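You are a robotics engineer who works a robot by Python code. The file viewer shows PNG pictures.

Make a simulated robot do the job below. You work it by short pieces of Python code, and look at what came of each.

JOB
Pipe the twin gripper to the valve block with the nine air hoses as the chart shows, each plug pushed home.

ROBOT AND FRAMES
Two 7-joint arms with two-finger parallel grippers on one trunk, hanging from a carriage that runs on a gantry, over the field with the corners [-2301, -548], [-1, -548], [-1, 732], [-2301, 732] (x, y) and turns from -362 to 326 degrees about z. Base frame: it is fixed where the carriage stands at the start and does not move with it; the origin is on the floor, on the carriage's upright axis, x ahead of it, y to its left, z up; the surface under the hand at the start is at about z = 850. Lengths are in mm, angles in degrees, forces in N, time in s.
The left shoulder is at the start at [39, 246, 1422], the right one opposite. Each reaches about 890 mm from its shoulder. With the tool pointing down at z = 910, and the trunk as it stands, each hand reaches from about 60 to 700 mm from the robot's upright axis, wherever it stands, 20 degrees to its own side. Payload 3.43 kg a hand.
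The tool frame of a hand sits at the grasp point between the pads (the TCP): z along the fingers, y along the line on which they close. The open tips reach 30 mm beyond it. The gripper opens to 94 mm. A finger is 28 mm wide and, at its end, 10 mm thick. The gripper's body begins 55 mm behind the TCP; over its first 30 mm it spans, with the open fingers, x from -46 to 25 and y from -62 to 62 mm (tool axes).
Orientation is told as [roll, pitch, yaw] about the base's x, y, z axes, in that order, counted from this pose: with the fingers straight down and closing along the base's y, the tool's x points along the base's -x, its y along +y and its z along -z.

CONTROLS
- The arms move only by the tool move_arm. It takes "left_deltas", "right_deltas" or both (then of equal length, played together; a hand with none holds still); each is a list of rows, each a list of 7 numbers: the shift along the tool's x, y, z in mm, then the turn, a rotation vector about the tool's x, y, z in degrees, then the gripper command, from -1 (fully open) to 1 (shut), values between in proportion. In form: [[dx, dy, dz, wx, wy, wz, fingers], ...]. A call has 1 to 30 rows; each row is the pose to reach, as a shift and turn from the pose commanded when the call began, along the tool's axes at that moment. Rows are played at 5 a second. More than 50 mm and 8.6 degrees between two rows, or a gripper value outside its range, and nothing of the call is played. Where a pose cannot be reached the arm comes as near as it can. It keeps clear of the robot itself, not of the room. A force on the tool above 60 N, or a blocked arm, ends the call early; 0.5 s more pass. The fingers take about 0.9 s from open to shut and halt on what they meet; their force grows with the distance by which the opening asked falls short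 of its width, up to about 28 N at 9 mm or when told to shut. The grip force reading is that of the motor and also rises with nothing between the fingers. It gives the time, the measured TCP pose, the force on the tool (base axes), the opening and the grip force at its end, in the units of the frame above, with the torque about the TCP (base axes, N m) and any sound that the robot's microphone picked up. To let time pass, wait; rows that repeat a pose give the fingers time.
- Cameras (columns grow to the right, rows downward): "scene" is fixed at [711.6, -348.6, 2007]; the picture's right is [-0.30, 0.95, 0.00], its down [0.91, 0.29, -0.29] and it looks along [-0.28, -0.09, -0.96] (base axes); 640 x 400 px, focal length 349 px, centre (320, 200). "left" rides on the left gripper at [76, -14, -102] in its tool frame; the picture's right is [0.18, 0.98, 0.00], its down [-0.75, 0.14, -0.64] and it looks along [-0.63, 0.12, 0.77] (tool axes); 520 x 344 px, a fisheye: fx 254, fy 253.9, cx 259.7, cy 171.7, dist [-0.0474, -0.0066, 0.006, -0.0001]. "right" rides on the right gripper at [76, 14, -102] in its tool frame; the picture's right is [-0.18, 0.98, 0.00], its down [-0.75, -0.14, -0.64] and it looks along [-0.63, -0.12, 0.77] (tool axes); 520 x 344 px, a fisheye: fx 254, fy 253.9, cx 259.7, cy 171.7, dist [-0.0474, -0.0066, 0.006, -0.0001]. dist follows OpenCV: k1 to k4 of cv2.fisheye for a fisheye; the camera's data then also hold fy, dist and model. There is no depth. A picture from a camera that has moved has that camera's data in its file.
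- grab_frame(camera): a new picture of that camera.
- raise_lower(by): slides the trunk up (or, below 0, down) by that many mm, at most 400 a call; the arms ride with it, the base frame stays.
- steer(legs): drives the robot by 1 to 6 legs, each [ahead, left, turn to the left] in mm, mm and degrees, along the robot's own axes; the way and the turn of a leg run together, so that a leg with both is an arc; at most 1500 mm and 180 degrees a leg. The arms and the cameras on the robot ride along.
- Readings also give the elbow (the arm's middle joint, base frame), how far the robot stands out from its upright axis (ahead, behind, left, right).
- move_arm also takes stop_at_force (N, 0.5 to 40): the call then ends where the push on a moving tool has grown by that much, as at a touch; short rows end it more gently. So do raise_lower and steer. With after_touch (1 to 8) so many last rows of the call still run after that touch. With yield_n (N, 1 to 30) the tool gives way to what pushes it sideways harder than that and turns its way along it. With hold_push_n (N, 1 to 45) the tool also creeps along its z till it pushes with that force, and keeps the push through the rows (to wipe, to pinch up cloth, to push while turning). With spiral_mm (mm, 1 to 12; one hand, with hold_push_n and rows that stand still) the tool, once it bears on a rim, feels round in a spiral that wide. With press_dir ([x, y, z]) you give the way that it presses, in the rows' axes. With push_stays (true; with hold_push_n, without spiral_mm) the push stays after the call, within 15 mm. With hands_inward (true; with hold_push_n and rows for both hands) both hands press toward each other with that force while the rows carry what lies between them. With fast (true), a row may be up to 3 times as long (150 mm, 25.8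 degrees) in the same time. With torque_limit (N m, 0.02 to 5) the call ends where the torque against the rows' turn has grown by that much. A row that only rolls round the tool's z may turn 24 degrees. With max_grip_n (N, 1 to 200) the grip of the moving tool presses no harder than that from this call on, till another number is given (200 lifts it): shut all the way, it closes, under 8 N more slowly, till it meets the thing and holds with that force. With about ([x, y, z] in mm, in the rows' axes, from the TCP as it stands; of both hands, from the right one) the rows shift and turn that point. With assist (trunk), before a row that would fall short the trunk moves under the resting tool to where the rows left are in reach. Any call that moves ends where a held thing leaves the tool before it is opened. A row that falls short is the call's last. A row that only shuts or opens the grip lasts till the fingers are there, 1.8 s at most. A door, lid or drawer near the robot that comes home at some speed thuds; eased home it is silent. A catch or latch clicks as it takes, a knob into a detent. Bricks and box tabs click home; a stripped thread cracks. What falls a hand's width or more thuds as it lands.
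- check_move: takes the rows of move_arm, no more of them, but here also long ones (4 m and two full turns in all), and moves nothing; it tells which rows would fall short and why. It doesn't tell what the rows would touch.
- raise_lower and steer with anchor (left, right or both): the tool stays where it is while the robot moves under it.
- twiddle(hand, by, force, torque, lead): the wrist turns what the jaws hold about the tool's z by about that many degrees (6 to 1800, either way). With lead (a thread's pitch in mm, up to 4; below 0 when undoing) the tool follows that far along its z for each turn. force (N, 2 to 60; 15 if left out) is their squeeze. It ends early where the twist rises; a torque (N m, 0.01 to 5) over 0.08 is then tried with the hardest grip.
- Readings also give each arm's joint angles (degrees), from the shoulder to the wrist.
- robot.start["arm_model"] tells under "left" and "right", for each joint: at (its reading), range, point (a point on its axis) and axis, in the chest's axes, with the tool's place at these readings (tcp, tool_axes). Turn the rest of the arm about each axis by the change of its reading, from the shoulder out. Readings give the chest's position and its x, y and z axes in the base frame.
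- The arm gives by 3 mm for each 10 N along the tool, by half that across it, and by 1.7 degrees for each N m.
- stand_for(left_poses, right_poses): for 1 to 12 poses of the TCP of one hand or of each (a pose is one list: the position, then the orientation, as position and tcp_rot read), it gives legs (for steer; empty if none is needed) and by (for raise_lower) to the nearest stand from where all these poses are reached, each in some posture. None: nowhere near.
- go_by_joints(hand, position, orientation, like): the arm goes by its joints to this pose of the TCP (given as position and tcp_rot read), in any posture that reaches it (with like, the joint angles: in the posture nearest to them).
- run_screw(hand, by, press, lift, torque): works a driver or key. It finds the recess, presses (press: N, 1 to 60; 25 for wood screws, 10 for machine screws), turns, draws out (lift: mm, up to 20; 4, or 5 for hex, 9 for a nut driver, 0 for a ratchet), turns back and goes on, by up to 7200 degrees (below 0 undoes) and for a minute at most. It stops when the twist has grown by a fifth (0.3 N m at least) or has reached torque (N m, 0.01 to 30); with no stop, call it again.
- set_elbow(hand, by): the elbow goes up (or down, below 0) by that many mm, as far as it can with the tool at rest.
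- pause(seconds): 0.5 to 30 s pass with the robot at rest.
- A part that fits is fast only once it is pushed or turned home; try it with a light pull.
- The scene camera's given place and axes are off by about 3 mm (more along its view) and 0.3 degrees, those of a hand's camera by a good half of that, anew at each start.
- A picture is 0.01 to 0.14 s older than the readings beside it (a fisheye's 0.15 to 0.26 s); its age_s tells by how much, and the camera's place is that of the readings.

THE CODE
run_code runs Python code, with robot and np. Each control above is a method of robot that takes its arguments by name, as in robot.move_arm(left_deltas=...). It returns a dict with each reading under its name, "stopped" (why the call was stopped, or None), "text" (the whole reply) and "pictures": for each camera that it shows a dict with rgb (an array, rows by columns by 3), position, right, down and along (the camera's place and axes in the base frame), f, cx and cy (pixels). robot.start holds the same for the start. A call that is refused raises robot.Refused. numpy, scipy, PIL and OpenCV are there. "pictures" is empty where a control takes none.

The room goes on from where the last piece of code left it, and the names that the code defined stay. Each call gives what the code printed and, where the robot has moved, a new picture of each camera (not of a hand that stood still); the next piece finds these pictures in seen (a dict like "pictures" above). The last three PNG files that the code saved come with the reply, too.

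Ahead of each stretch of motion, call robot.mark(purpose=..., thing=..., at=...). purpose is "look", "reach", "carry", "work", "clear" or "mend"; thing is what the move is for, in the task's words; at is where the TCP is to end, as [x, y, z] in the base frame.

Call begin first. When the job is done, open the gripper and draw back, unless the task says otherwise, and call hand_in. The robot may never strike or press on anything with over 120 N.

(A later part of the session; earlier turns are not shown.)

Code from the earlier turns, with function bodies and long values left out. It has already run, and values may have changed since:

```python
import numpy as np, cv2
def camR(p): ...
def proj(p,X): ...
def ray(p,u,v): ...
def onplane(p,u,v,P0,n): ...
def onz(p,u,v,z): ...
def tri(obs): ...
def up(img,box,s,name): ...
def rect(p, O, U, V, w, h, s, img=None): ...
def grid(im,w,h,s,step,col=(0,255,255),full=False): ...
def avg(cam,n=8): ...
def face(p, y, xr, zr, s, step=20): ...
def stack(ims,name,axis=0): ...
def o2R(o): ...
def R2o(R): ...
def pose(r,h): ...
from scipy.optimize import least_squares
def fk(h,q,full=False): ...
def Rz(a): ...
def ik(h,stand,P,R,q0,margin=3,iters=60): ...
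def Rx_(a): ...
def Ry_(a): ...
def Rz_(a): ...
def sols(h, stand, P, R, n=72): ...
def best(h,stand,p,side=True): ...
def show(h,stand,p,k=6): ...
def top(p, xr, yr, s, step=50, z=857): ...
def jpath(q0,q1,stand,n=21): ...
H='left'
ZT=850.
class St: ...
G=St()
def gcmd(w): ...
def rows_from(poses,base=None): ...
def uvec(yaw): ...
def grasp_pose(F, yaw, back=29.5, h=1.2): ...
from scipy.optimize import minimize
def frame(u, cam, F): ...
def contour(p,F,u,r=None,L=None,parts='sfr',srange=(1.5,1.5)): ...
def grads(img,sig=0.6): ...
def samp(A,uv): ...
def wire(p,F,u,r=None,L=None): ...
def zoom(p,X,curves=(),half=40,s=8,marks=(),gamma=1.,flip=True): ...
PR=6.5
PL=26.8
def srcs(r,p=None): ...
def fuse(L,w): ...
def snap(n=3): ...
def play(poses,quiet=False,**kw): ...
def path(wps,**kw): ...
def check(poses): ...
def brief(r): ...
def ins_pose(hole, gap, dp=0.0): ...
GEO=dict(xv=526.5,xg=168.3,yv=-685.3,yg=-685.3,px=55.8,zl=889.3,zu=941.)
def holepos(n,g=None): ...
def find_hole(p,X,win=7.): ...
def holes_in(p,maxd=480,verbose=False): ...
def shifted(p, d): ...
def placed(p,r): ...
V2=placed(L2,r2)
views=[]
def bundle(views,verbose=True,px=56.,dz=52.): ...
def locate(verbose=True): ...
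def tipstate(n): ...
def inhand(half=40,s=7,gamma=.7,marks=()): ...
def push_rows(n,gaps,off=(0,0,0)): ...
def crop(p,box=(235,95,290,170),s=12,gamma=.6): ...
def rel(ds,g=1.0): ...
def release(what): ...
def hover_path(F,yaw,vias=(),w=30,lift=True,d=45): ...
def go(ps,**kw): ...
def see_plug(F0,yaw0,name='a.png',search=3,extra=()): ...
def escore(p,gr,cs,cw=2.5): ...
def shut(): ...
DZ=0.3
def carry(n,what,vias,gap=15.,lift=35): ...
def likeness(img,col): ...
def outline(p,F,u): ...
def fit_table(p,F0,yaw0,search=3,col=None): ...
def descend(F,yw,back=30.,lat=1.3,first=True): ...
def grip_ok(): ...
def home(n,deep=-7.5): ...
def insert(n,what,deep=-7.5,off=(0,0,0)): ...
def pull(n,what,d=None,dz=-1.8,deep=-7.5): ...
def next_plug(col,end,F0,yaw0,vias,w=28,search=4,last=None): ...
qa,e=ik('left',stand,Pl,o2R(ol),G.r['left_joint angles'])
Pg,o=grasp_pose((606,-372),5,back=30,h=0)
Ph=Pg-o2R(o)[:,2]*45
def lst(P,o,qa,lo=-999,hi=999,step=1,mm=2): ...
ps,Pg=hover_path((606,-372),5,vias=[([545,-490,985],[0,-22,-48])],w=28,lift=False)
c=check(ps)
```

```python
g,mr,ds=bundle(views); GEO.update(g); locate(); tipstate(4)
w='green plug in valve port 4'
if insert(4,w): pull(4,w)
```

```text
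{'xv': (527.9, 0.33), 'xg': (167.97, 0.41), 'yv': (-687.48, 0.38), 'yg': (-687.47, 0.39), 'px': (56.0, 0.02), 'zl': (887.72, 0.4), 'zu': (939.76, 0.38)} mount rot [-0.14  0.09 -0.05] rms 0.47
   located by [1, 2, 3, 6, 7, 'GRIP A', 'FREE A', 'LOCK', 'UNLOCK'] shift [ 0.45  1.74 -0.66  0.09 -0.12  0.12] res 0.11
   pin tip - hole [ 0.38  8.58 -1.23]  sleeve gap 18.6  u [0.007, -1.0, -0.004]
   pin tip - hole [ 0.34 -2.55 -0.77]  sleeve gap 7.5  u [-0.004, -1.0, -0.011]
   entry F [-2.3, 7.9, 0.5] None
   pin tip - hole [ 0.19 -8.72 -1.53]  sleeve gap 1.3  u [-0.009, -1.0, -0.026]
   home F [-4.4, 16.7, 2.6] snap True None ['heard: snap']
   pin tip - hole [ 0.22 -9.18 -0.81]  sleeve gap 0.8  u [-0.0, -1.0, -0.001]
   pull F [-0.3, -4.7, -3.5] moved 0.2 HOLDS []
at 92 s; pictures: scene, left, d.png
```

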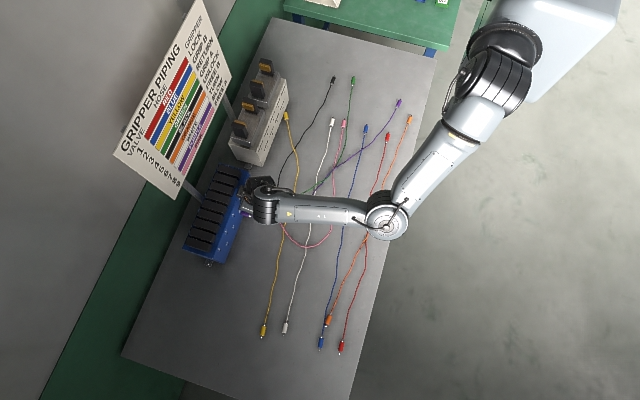

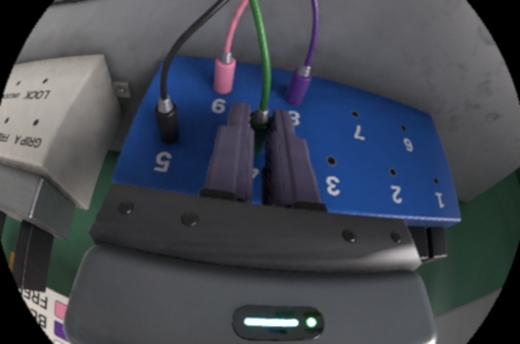

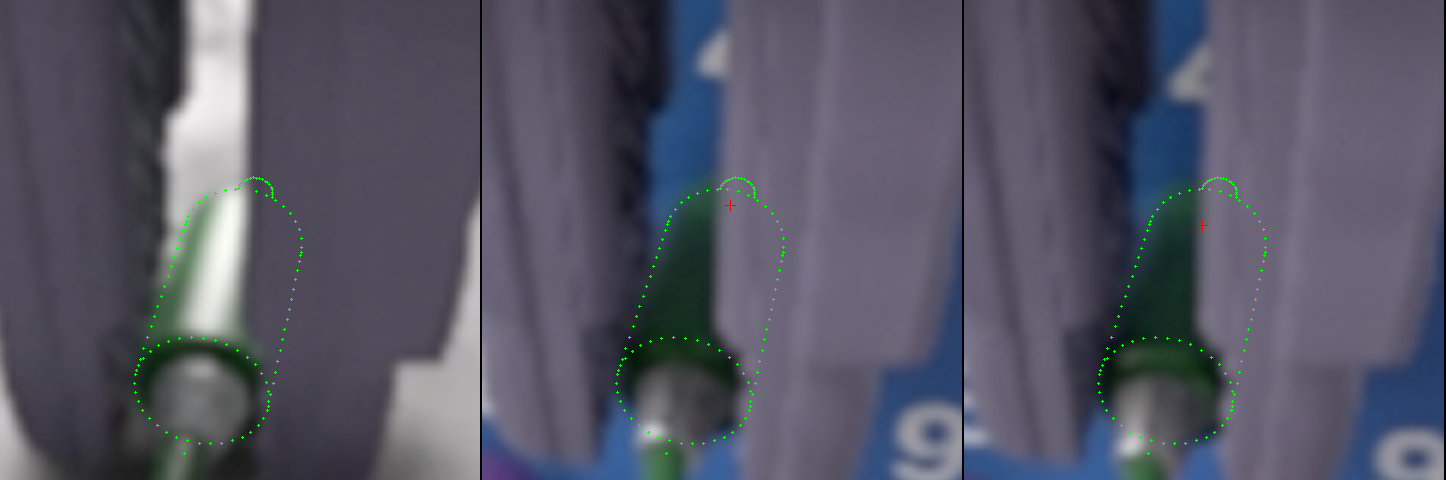

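```python
stand=(-3.5,-100.5,-95.3,G.r['chest position'][2]); print(stand)
for F,yw in (((812,-432),5),((838,-493),6),((752,-312),-3),((818,-314),7),((812,-250),3)):
    Pg,o=grasp_pose(F,yw,back=30,h=0)
    for zc in (1450,1410,1380):
        b=best('left',(-3.5,-100.5,-95.3,zc),list(Pg)+list(o)); print(F,zc,None if b is None else (np.round(b[0]),round(b[1])))
```

```text
(-3.5, -100.5, -95.3, 1452.0)
(812, -432) 1450 (array([  8.,  33.,  46.,  43.,   1., -59.,  48.]), 28)
(812, -432) 1410 (array([  5.,  32.,  49.,  54.,   0., -67.,  48.]), 39)
(812, -432) 1380 (array([ -0.,  35.,  48.,  59., -19., -71.,  68.]), 44)
(838, -493) 1450 None
(838, -493) 1410 (array([ 26.,  44.,  32.,  20.,   1., -54.,  52.]), 5)
(838, -493) 1380 (array([ 19.,  42.,  38.,  36.,  -0., -64.,  52.]), 21)
(752, -312) 1450 (array([-21.,  22.,  55.,  75., -29., -59.,  72.]), 45)
(752, -312) 1410 (array([-21.,  21.,  60.,  81., -37., -65.,  76.]), 44)
(752, -312) 1380 (array([-17.,  18.,  66.,  86., -41., -71.,  72.]), 41)
(818, -314) 1450 (array([ -4.,  25.,  64.,  59.,  -1., -62.,  40.]), 44)
(818, -314) 1410 (array([-14.,  30.,  60.,  65., -28., -65.,  72.]), 50)
(818, -314) 1380 (array([-15.,  31.,  63.,  69., -37., -68.,  80.]), 47)
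(812, -250) 1450 (array([-18.,  24.,  66.,  64., -25., -58.,  60.]), 47)
(812, -250) 1410 (array([-19.,  23.,  70.,  71., -32., -63.,  64.]), 46)
(812, -250) 1380 (array([-19.,  23.,  74.,  76., -39., -68.,  68.]), 45)
at 92 s; pictures: none, as the robot has not moved
```

```python
src20=r'''
def home(n,deep=-7.5):
    h=holepos(n); T,R=G.est; tot=4.5-deep; ks=np.linspace(0,1,7)[1:].tolist()+[1]
    r=play([(T+[0,-tot*k,1.7*min(1,1.5*k)],R,1.) for k in ks],quiet=True,stop_at_force=17); locate(False); e=tipstate(n)
    G.snap='snap' in r['text']; print('   home F',r[H+'_contact_force'],'snap',G.snap,r['stopped'],[l for l in r['text'].split('\n') if 'heard' in l])
    G.home=inhand(s=6,marks=[h]); stack([G.post,G.entry,G.home],'d.png',1)
    return G.snap
def insert(n,what,deep=-7.5,off=(0,0,0)):
    h=holepos(n); P0,o=ins_pose(h+[0,0,DZ]+np.array(off),0); R=o2R(o)
    robot.mark(purpose='work',thing='push home: '+what,at=P0.tolist())
    g0=(G.est[0]-P0)[1]
    gaps=[g for g in (14,12,10,8,6,4.5) if g<g0-0.5]
    r=play([(P0+[0,g,0.2*max(0,8-g)],R,1.) for g in gaps],quiet=True); locate(False); e=tipstate(n); print('   entry F',r[H+'_contact_force'],r['stopped'])
    G.entry=inhand(s=6,marks=[h])
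    if e[1]>-1.0 or r['stopped'] or np.hypot(e[0]-.4,e[2]-.2)>1.5: print('NOT ENTERED'); stack([G.post,G.entry],'d.png',1); return False
    return home(n,deep)
'''
open('lib.py','a').write(src20); exec(src20)
release(w); G.col='white'; F0,y0=(812,-432),5
Pg,o=grasp_pose(F0,y0,back=30,h=0); Ph=Pg-o2R(o)[:,2]*45; T,R=G.est
ps=path([(T+[0,14,36],R2o(R)),([600,-520,1012],[0,-22,-50]),(Ph+[0,0,72],o)],g=gcmd(28))
robot.mark(purpose='reach',thing='white hose, far plug',at=Pg.tolist()); go(ps)
G.r=robot.raise_lower(by=-72); snap(); brief(G.r)
F,yw=see_plug(F0,y0,search=4); top(G.p,(F[0]-90,F[0]+90),(F[1]-55,F[1]+55),5,10,z=853).save('b.png')
```

```text
t=96.8 pos [764.6, -433.9, 993.9] rot [0.1, -21.6, 4.8] F [-0.2, -0.4, 0.1] M [0.04, 0.03, 0.01] open 28.4 gf 0.1 q [ -9.  49.  39.  61. -61. -62. 119.] stop None
   est [ 766.15 -434.74  995.43] [  0.14 -21.71   4.78] dev [[-1.6, 0.8, -1.5], [0.6, -0.6, 0.1], [0.4, 0.1, 0.9]]
t=98.2 pos [767.1, -434.1, 924.7] rot [0.1, -21.7, 4.8] F [0.5, -0.1, -0.7] M [0.0, 0.02, 0.0] open 28.4 gf 0.0 q [ -9.  49.  39.  61. -61. -62. 120.] stop None
plug [ 808.31 -432.86  856.5 ] 0.9 score 89
at 98 s; pictures: scene, right, left, a.png, b.png
```

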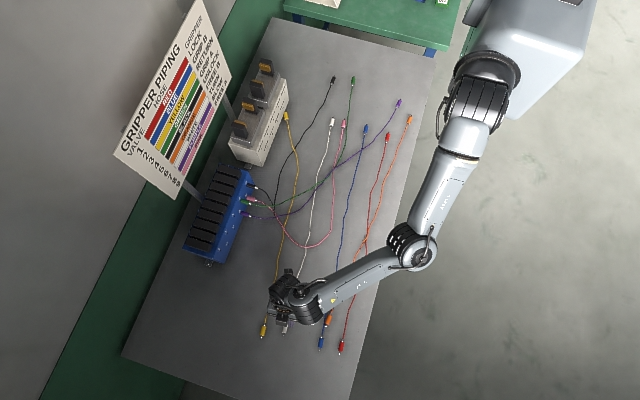

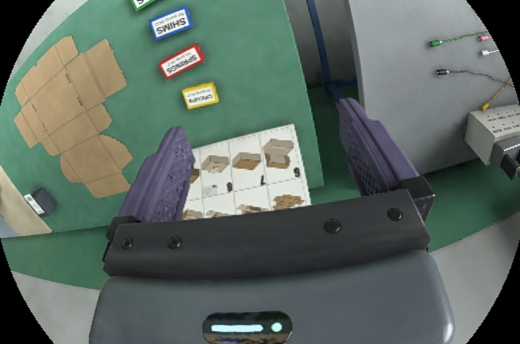

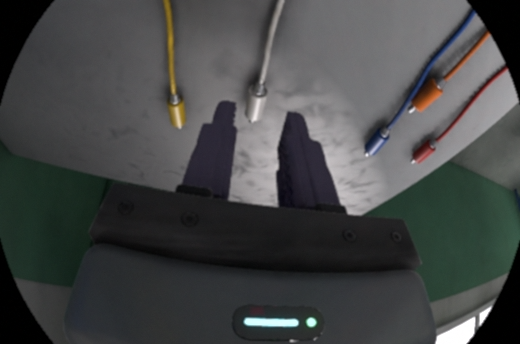

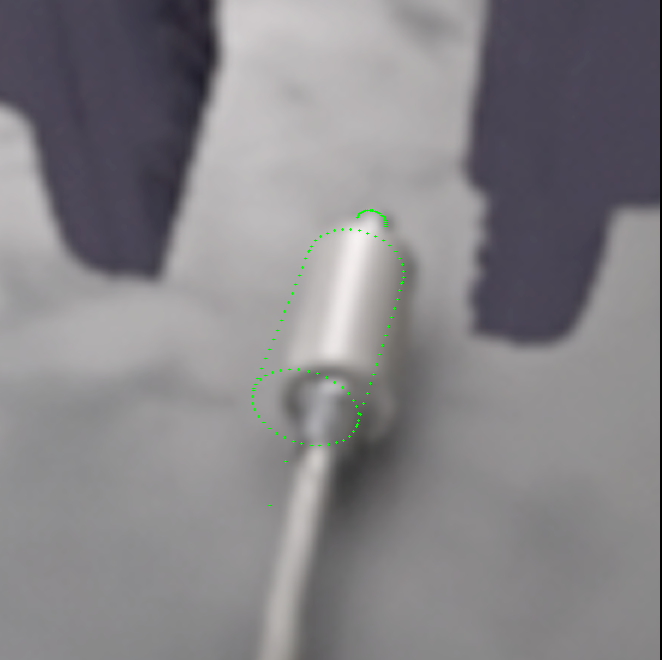

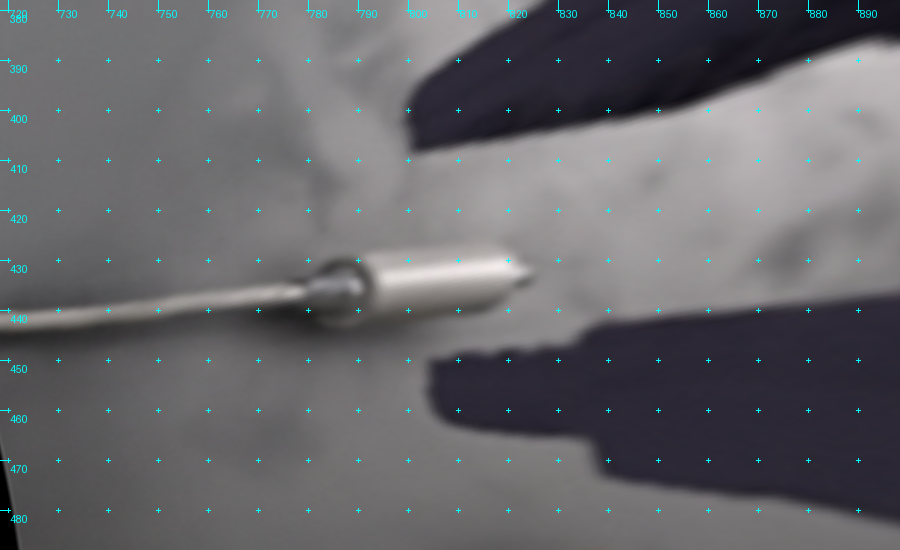

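```python
src21=r'''
_fit_col=fit_table
def fit_white(p,F0,yaw0,search=2):
    Y=np.log(np.asarray(p['rgb'],float).mean(2)+10)*90; gr=grads(np.stack([Y,Y,Y],-1),0.5)
    def un(x):
        u0=uvec(yaw0); n0=uvec(yaw0+90); yw=yaw0+2*x[2]; mid=np.array([F0[0],F0[1],ZT+PR])-u0*PL/2+x[0]*u0+x[1]*n0
        return mid+uvec(yw)*PL/2,yw
    def f(x):
        F,yw=un(x); u=uvec(yw); s=0
        for c,signed in outline(p,F,u):
            uv=proj(p,c); t=np.gradient(uv,axis=0); t/=np.maximum(np.linalg.norm(t,axis=1,keepdims=True),1e-6); nr=np.c_[-t[:,1],t[:,0]]
            G_=lambda d:(samp(gr[0],uv+d*nr)*nr[:,:1]+samp(gr[1],uv+d*nr)*nr[:,1:])[:,0]
            e=np.abs(G_(0))-0.35*(np.abs(G_(2.))+np.abs(G_(-2.)))
            s+=(e/np.sqrt(np.abs(e)+1.5)).sum()*(1 if signed else 2)
        return -s+(x[0]**2+x[1]**2)*2/search**2+x[2]**2*3
    best=None
    cand=sorted([(f(np.r_[a,b,c]),a,b,c) for a in np.linspace(-search,search,5) for b in np.linspace(-search,search,5) for c in (-1,0,1)])[:2]
    for _,a,b,c in cand:
        x0=np.r_[a,b,c].astype(float)
        o=minimize(f,x0,method='Nelder-Mead',options=dict(initial_simplex=np.vstack([x0,x0+0.4*np.eye(3)]),xatol=.02,fatol=.01))
        if best is None or o.fun<best.fun: best=o
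    return un(best.x)+(PR,PL,-best.fun)
def fit_table(p,F0,yaw0,search=3,col=None):
    col=col or G.col
    return fit_white(p,F0,yaw0,search) if col=='white' else _fit_col(p,F0,yaw0,search,col)
'''
open('lib.py','a').write(src21); exec(src21)
see_plug((809.5,-433.5),5.5,search=2)
```

```text
plug [ 810.27 -434.48  856.5 ] 4.8 score 125
at 98 s; pictures: a.png
```

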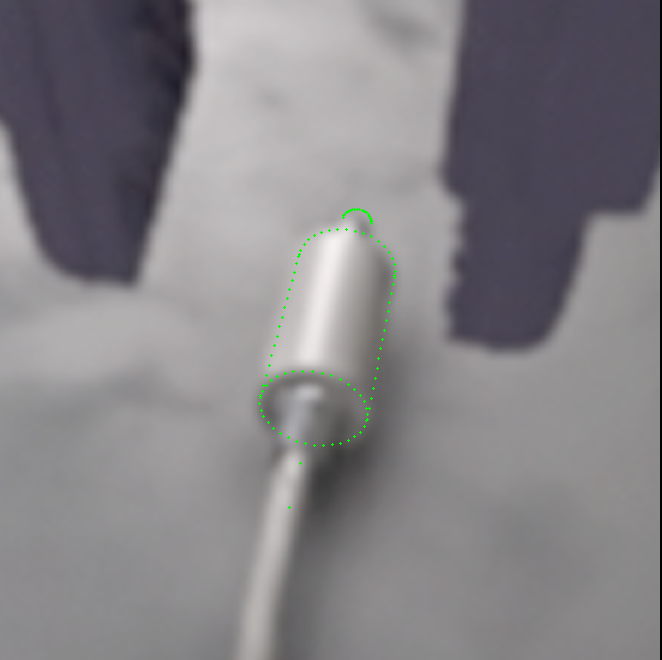

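```python
if descend(G.F,G.yw) and grip_ok():
    carry(7,'white hose plug to valve port 7',[([680,-505,975],[0,-22,-45])])
```

```text
touch z 883.9 (nominal 883.1) [-0.3, 0.0, 0.4] True
in tool [-16.34  -1.48  35.52] yaw diff 0.6 back 30.2 dz -0.4
shut: opening 12.3 force 27.9 [0.3, -0.3, 0.2]
t=106.0 pos [557.8, -645.6, 914.1] rot [0.0, -21.7, -89.8] F [-0.9, -0.6, 0.3] M [0.0, -0.01, 0.0] open 12.3 gf 28.5 q [ 13.  49.   5.  64. -62. -34.  55.] stop None
   est [ 558.11 -645.71  914.65] [ -0.02 -21.72 -89.72] dev [[-0.3, 0.1, -0.5], [0.6, 0.2, -0.2], [-0.5, -0.4, 0.6]]
   located by [6] shift [ 0.9   1.26 -1.38  0.05  0.03  0.07] res 0.04
   pin tip - hole [ 1.91  4.73 -1.44]  sleeve gap 14.7  u [0.006, -1.0, -0.001]
at 106 s; pictures: scene, left, a.png
```

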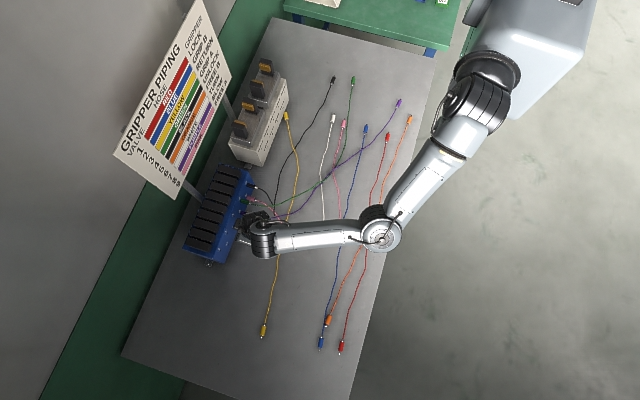

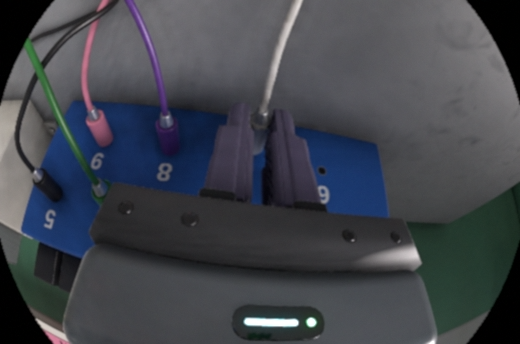

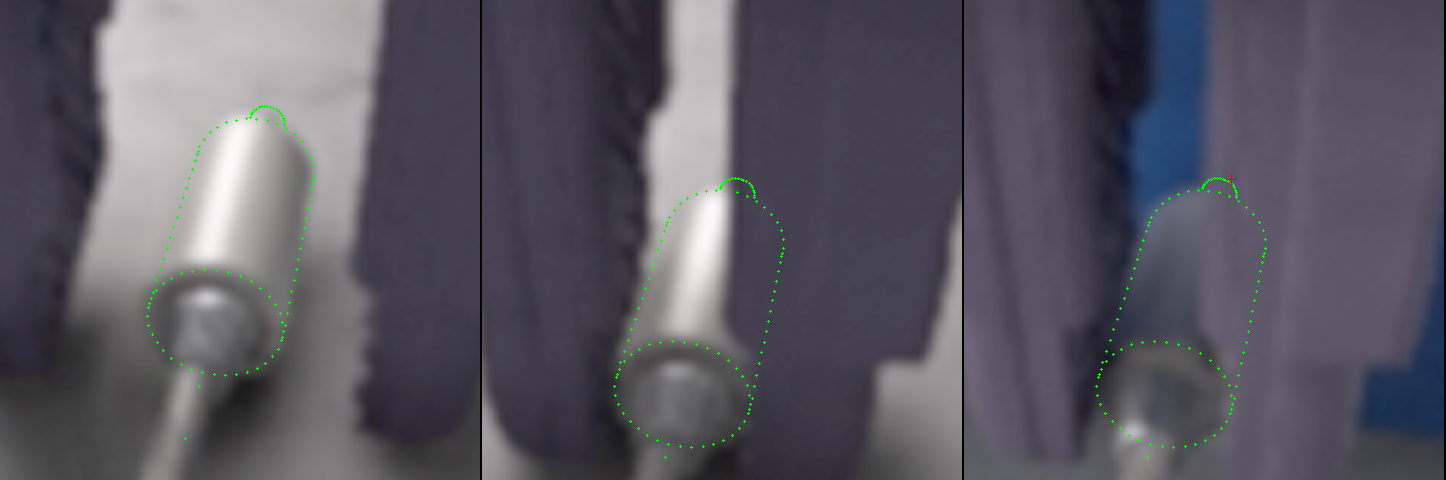

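```python
src22=r'''
DIG={}
def find_digit(p,n):
    X=holepos(n)+[0,0,19.3]; uv=proj(p,X)
    if not(8<uv[0]<511 and 8<uv[1]<335) or (X-p['position'])@p['along']<=0: return None
    s=4; im=rect(p,X,[1,0,0],[0,0,1],(-10,10.01),(-12,12.01),s).astype(float)
    a=np.arange(im.shape[1])/s-10; b=np.arange(im.shape[0])/s-12; A,B=np.meshgrid(a,b)
    rim=(np.abs(A)>8.5)|(np.abs(B)>10.8); rr=im[...,0]/np.maximum(im[...,2],1)
    if np.percentile(rr[rim],99)>0.5 or im[...,2][rim].min()<0.55*np.median(im[...,2][rim]): return None
    R_=(im[...,0]/255)**2.2; w=R_-np.median(R_[rim]); pk=w.max()
    if pk<0.02: return None
    w=np.clip(w-0.12*pk,0,None)*~rim
    c=np.array([(w*A).sum(),0,(w*B).sum()])/w.sum()
    return X+c
def locate(verbose=True):
    p=G.p; hs=holes_in(p,420); hs={k:v for k,v in hs.items() if k not in G.done}
    dg={}
    for n in DIG:
        X=find_digit(p,n)
        if X is not None and np.linalg.norm(X-holepos(n)-DIG[n])<4: dg[n]=proj(p,X)
    def res(d):
        q=shifted(p,d); return np.concatenate([(d[:3]-BIAS[:3])/0.8,(d[3:]-BIAS[3:])/0.12]+[(proj(q,holepos(n))-uv)/0.15 for n,uv in hs.items()]+[(proj(q,holepos(n)+DIG[n])-uv)/0.25 for n,uv in dg.items()])
    o=least_squares(res,np.zeros(6),loss='soft_l1',f_scale=2.)
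    q=shifted(p,o.x); G.raw=p; G.hs=hs; G.loc=q; G.est=q['tool']
    if verbose: print('   located by',list(hs),'digits',list(dg),'shift',o.x,'res',np.round(np.abs(o.fun[6:]).max()*0.15,2) if hs or dg else None)
    return q
BIAS=np.array([0.4,0.3,-0.4,0.08,-0.09,0.12])
'''
open('lib.py','a').write(src22); exec(src22)
acc={n:[] for n in range(1,10)}; keep=(G.p,G.done); G.done=set()
for t,p,L,c in G.log+[(0,V2,0,0)]:
    if abs(R2o(p['tool'][1])[2]+90)>3: continue
    G.p=p; hs=holes_in(p,420)
    if len(hs)<6: continue
    q=locate(False)
    for n in acc:
        X=find_digit(q,n)
        if X is not None: acc[n].append(X-holepos(n))
G.p,G.done=keep
for n,v in acc.items():
    if v: DIG[n]=np.median(v,0); print(n,len(v),DIG[n],np.std(v,0))
locate(); tipstate(7)
face(G.loc,GEO['yv'],(380,680),(840,990),4,10).save('b.png')
```

```text
1 9 [-0.2   0.   18.79] [0.07 0.   0.11]
2 14 [-0.1   0.   19.11] [0.06 0.   0.12]
3 6 [-0.75  0.   19.17] [0.05 0.   0.09]
4 1 [-0.63  0.   19.24] [0. 0. 0.]
5 6 [ 0.23  0.   19.68] [0.24 0.   0.36]
6 19 [-0.05  0.   19.17] [0.14 0.   0.23]
7 18 [-0.47  0.   21.2 ] [0.14 0.   0.2 ]
8 9 [-0.02  0.   19.5 ] [0.12 0.   0.18]
9 1 [ 0.    0.   19.61] [0. 0. 0.]
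   located by [6] digits [8] shift [ 0.14  2.63 -0.53  0.1  -0.05  0.14] res 0.08
   pin tip - hole [ 1.24  6.11 -0.62]  sleeve gap 16.1  u [0.007, -1.0, -0.002]
at 106 s; pictures: b.png
```

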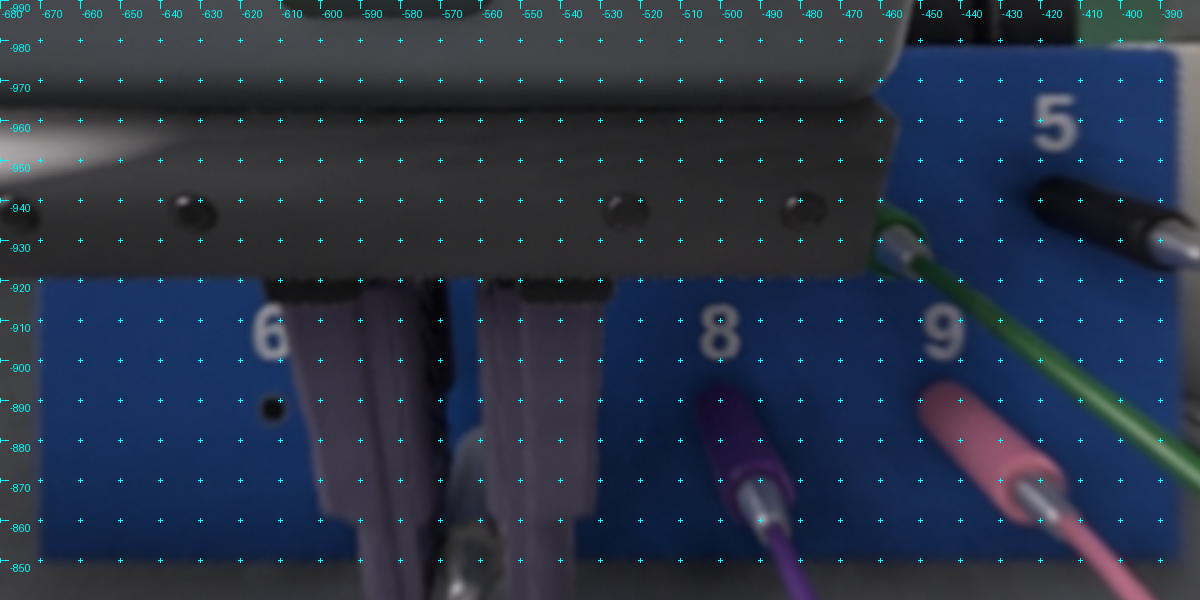

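```python
w='white plug in valve port 7'
if insert(7,w): pull(7,w)
```

```text
pin tip - hole [ 0.16 -3.38 -0.59]  sleeve gap 6.6  u [-0.006, -1.0, -0.01]
   entry F [-1.9, 8.3, 1.8] None
   pin tip - hole [ 0.05 -9.57 -1.04]  sleeve gap 0.4  u [-0.002, -1.0, -0.027]
   home F [0.2, 14.9, -0.9] snap True None ['heard: snap']
   pin tip - hole [  0.05 -10.17  -0.04]  sleeve gap -0.2  u [0.0, -1.0, -0.002]
   pull F [0.9, -3.4, -2.9] moved 0.1 HOLDS []
at 110 s; pictures: scene, left, d.png
```

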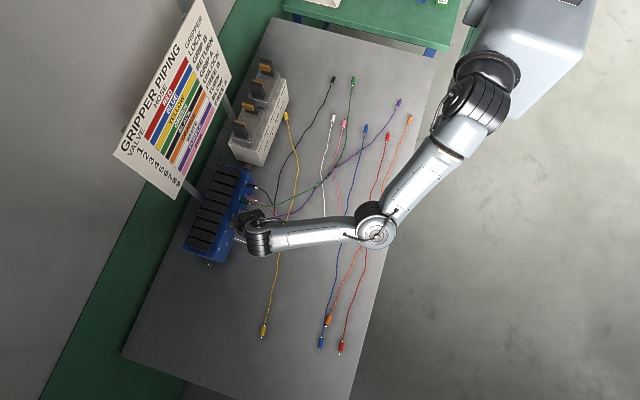

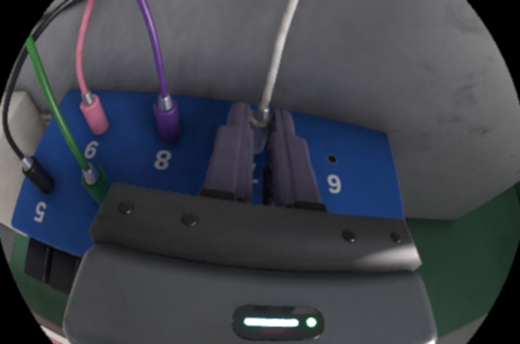

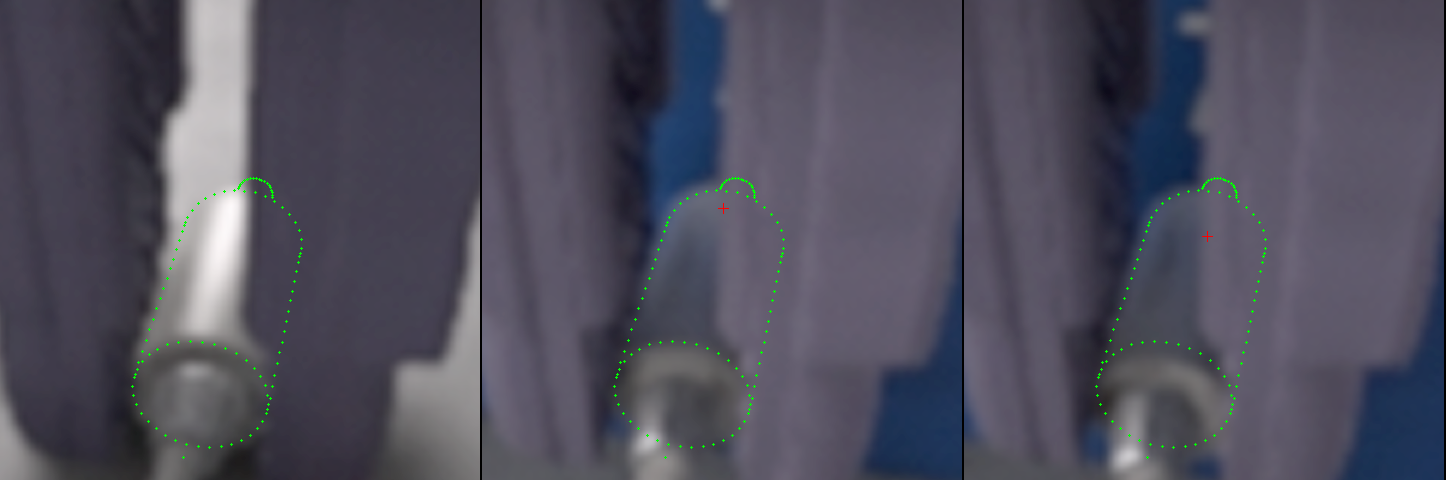

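```python
next_plug('yellow','far',(838,-493.6),6,[([680,-555,985],[0,-22,-45])],last=w)
S=avg('scene',3); top(S,(-200,900),(-760,-190),1.4).save('c.png')
```

```text
t=114.1 pos [793.4, -498.6, 922.9] rot [-0.1, -21.8, 5.9] F [0.4, -1.0, 1.0] M [0.0, -0.05, -0.01] open 28.5 gf 0.0 q [ 12.  54.  22.  41. -47. -60. 107.] stop None
   est [ 793.42 -499.15  923.21] [ -0.06 -21.91   5.88] dev [[-0.0, 0.5, -0.3], [-0.1, 0.5, -0.8], [0.2, -1.0, 1.1]]
plug [ 838.93 -493.81  856.5 ] 7.6 score 171
at 114 s; pictures: scene, left, a.png, b.png, c.png
```

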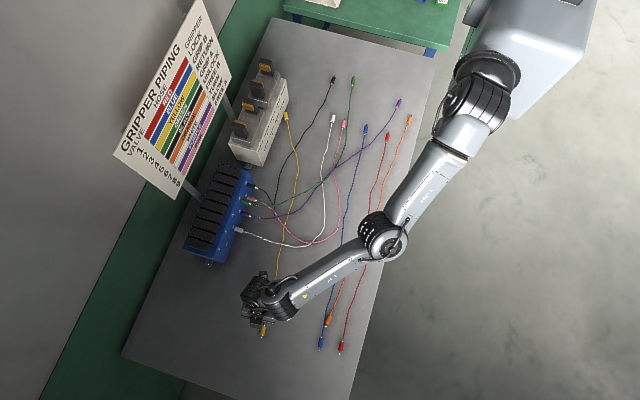

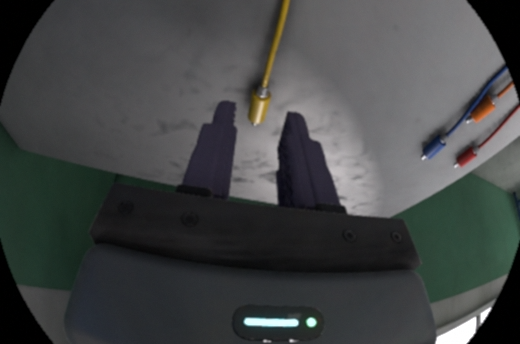

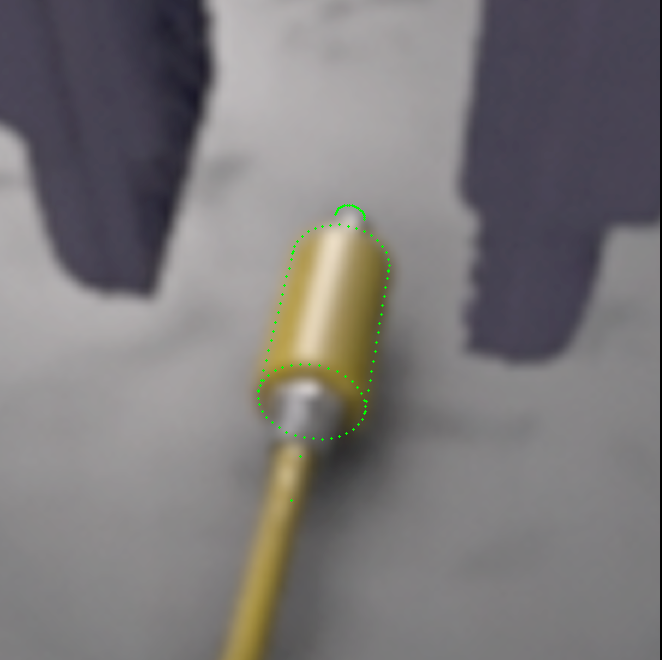

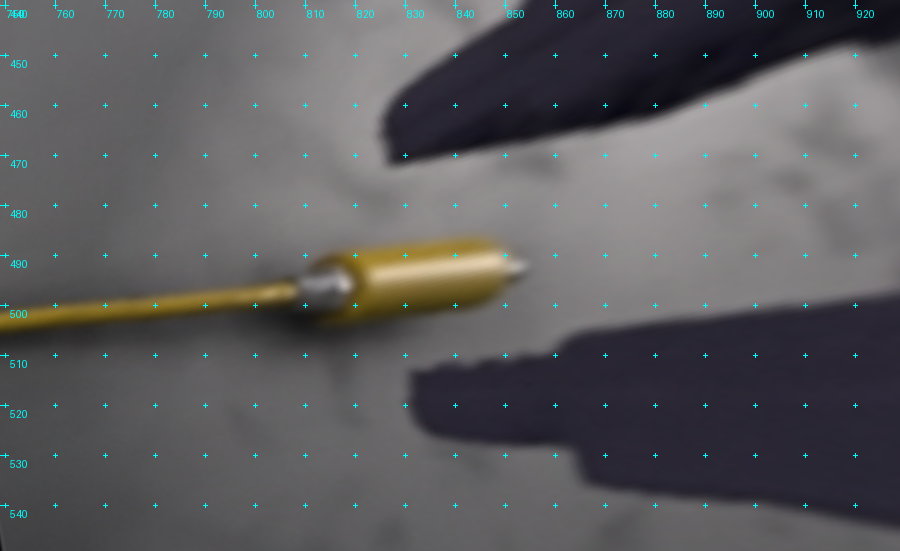

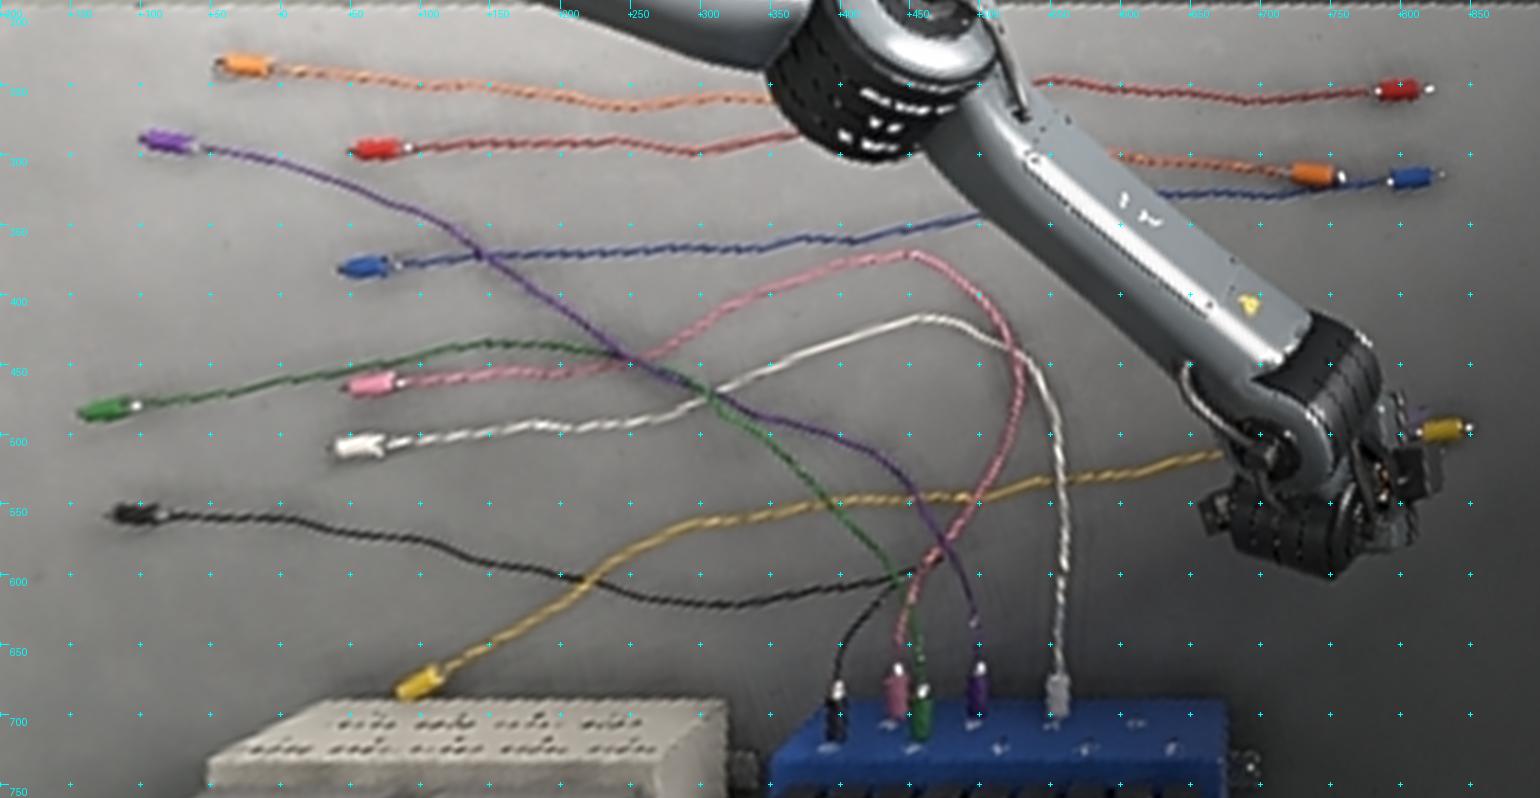

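```python
if descend(G.F,G.yw-0.7) and grip_ok():
    carry(3,'yellow hose plug to valve port 3',[([680,-510,990],[0,-22,-42])])
```

```text
touch z 883.5 (nominal 883.1) [0.4, 0.6, 0.7] True
in tool [-16.02  -0.63  35.52] yaw diff 0.0 back 29.9 dz -0.1
shut: opening 12.8 force 27.8 [0.6, 0.0, -0.3]
t=122.2 pos [528.2, -644.1, 966.0] rot [-0.1, -21.8, -90.1] F [0.5, -1.0, -0.1] M [-0.02, 0.03, -0.03] open 12.8 gf 27.8 q [ 12.  55.   1.  76. -69. -32.  71.] stop None
   est [ 528.31 -644.14  966.18] [ -0.06 -21.77 -90.17] dev [[-0.1, 0.0, -0.2], [-0.0, 0.7, -1.1], [0.1, -0.9, 1.4]]
   located by [1, 2, 6, 'GRIP A', 'LOCK'] digits [1, 6] shift [ 0.51 -0.19 -1.08  0.1  -0.11  0.26] res 0.17
   pin tip - hole [-0.41  5.14 -1.8 ]  sleeve gap 15.1  u [0.001, -1.0, -0.005]
at 123 s; pictures: scene, left, a.png
```

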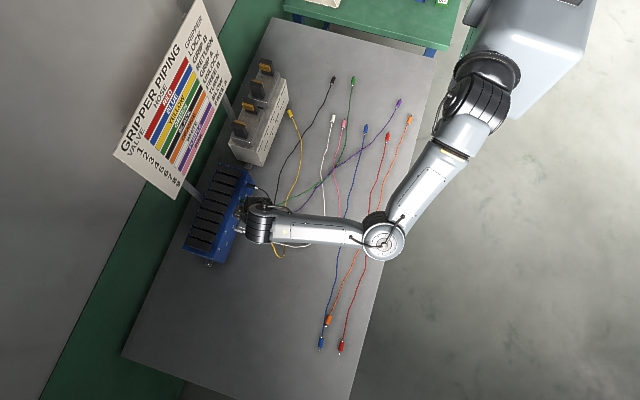

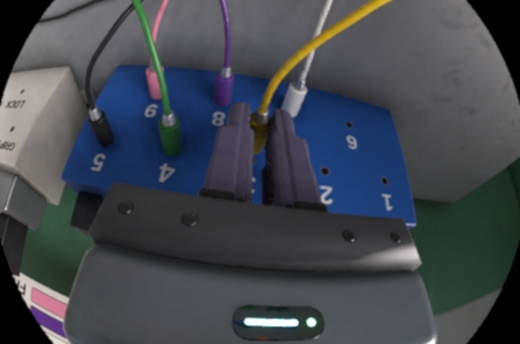

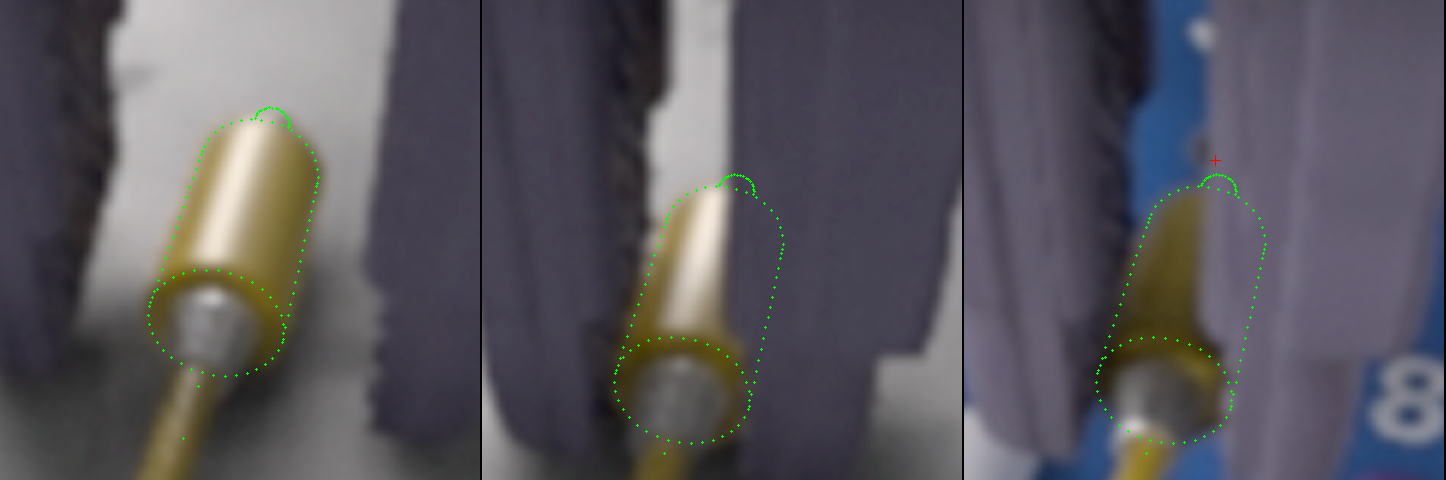

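```python
w='yellow plug in valve port 3'
if insert(3,w,off=(0,0,0.5)) and pull(3,w):
    next_plug('orange','far',(749,-313),-3,[([620,-480,1015],[0,-22,-50])],last=w,w=24,search=5)
    S=avg('scene',3); top(S,(-200,900),(-760,-190),1.4).save('c.png')
```

```text
pin tip - hole [ 0.19 -2.45  1.01]  sleeve gap 7.5  u [-0.001, -1.0, -0.003]
   entry F [-1.7, 6.2, 1.1] None
   pin tip - hole [ 0.11 -8.67  0.93]  sleeve gap 1.3  u [-0.004, -1.0, -0.012]
   home F [-2.4, 15.6, 4.7] snap True None ['heard: snap']
   pin tip - hole [ 0.13 -8.64  1.  ]  sleeve gap 1.4  u [0.004, -1.0, 0.008]
   pull F [1.9, -7.7, -3.2] moved 0.6 HOLDS []
t=131.1 pos [704.6, -309.9, 923.8] rot [0.0, -22.3, -3.3] F [-0.3, -0.5, 0.2] M [0.02, 0.0, 0.0] open 23.6 gf 0.0 q [-48.  43.  50.  92. -65. -47. 135.] stop None
   est [ 704.88 -310.23  924.73] [  0.08 -22.26  -3.36] dev [[-0.3, 0.3, -0.9], [-0.2, 0.7, 0.4], [0.4, -1.1, 0.2]]
plug [ 745.77 -314.29  856.5 ] -4.4 score 191
at 131 s; pictures: scene, left, a.png, b.png, c.png
```

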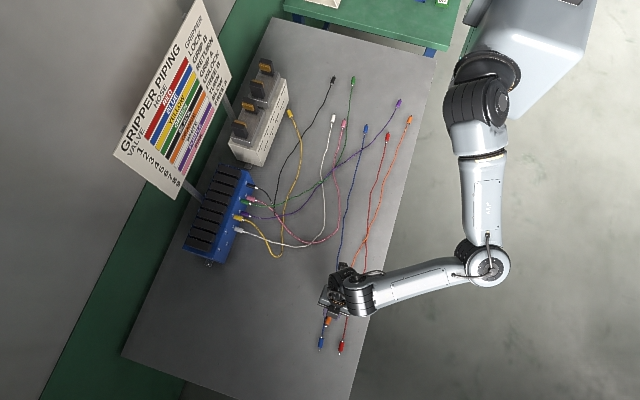

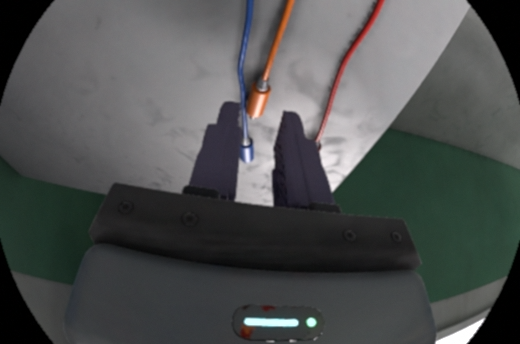

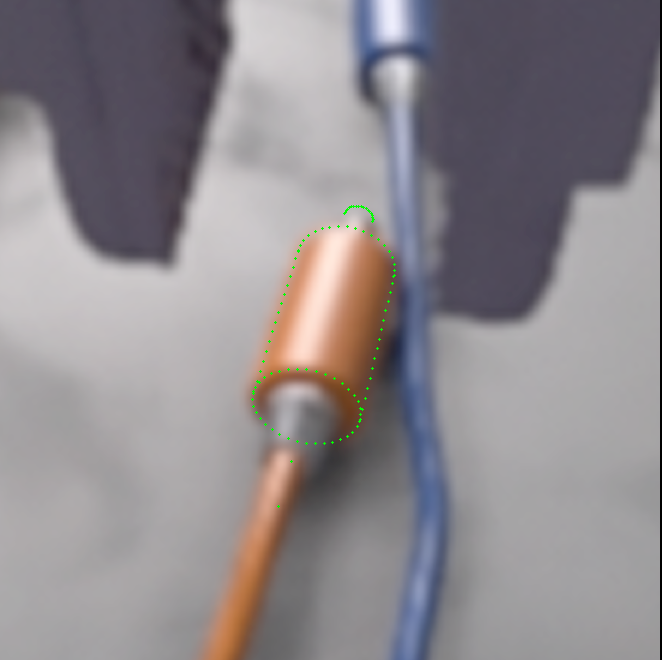

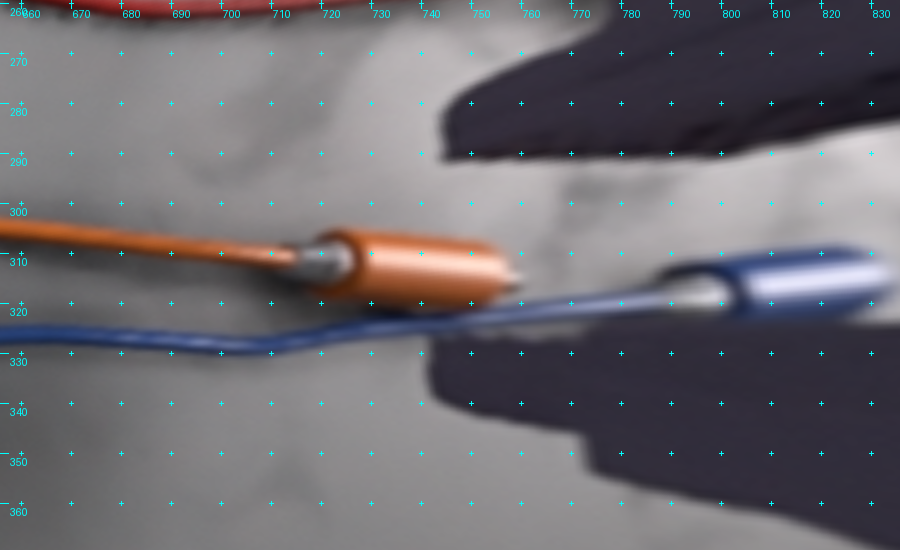

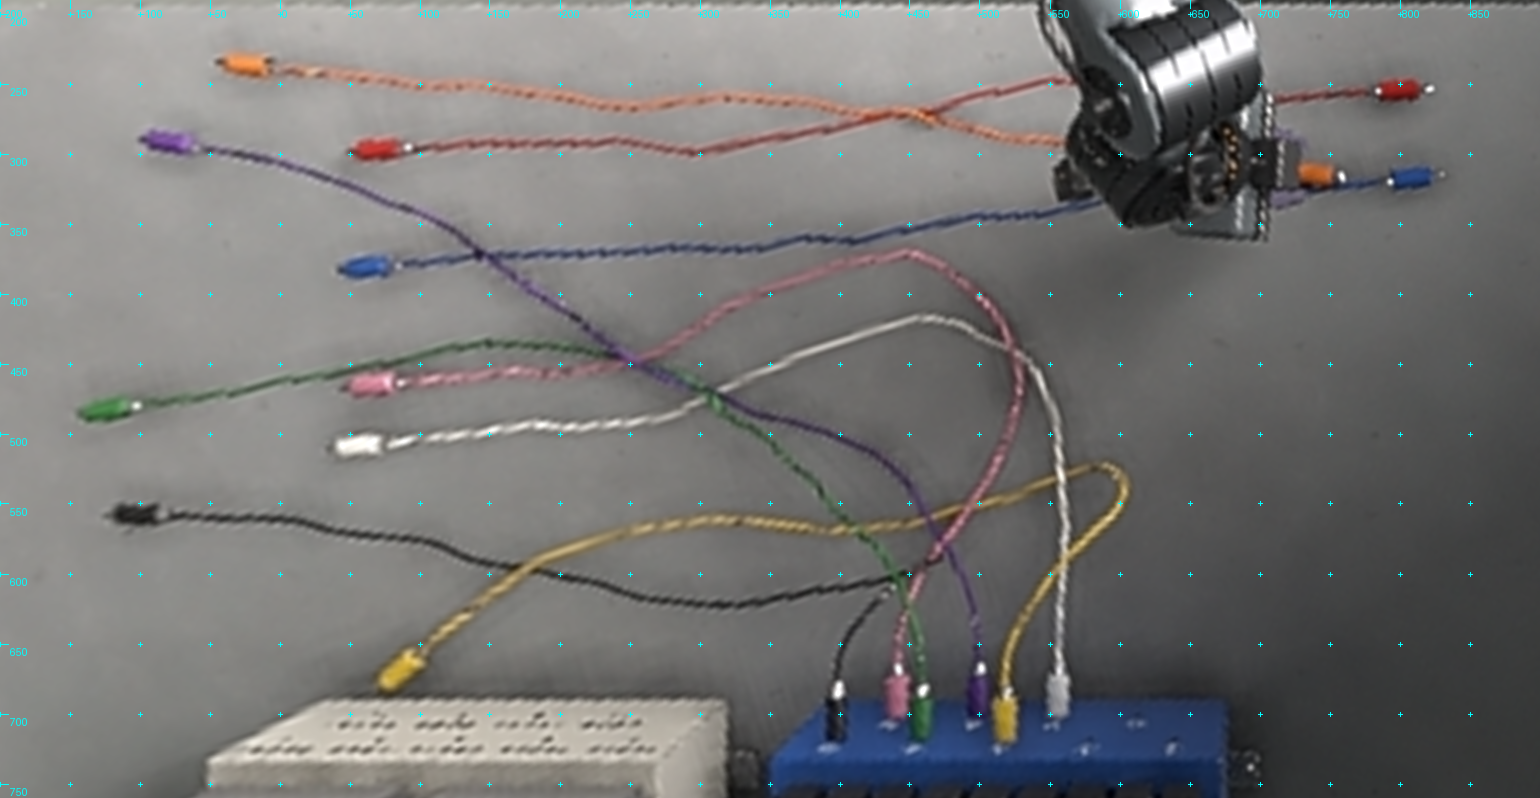

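```python
src23=r'''
def slide_clear(d,what,w0=22,w1=17.5,back=21,h=4.3):
    Pg,o=grasp_pose(G.F,G.yw,back=back,h=h); R=o2R(o); Pg=Pg+1.3*R[:,1]; d=np.asarray(d,float)
    robot.mark(purpose='reach',thing=what,at=Pg.tolist())
    play(path([(Pg+[0,0,12]-3*uvec(G.yw),o),(Pg,o)],v=18,g=gcmd(w0)),quiet=True)
    T,Rr=G.est; F,yw,_,_,sc=fit_table(G.p,G.F,G.yw,search=1); cz=(T+Rr@[14,0,30])[2]; print('corner z %.1f'%cz,(F-T)@Rr,G.r[H+'_contact_force'])
    robot.mark(purpose='work',thing='slide clear: '+what,at=(T+d).tolist())
    T=T+[0,0,np.clip(ZT+h-cz,-1.5,1.5)]
    play([(T,Rr,gcmd(9))],quiet=True); print(G.r['left_opening'],G.r['left_gripper_force'])
    T,Rr=G.est
    play([(T+d*k+[0,0,z],Rr,gcmd(9)) for k,z in((.2,.7),(.6,1.),(.9,0),(1,-.5))]+[(T+d+[0,0,-.5],Rr,gcmd(w1))],quiet=True); brief(G.r)
    F,yw=see_plug(F+d,yw,search=2); T,Rr=G.est; print((F-T)@Rr)
    top(G.p,(F[0]-70,F[0]+70),(F[1]-45,F[1]+45),7,10,z=853).save('b.png')
'''
open('lib.py','a').write(src23); exec(src23)
slide_clear([0,11,0],'orange hose, far plug')
```

```text
corner z 853.8 [-6.33  0.11 35.19] [0.3, 0.1, 1.3]
13.2 11.1
t=134.8 pos [726.7, -301.4, 886.4] rot [-0.1, -21.7, -4.1] F [0.6, 0.4, 0.4] M [0.01, 0.0, -0.01] open 17.0 gf 0.0 q [-46.  43.  46.  84. -55. -43. 125.] stop None
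plug [ 745.78 -303.65  856.5 ] -1.4 score 179
[-6.9  -0.84 36.05]
at 135 s; pictures: scene, left, a.png, b.png
```

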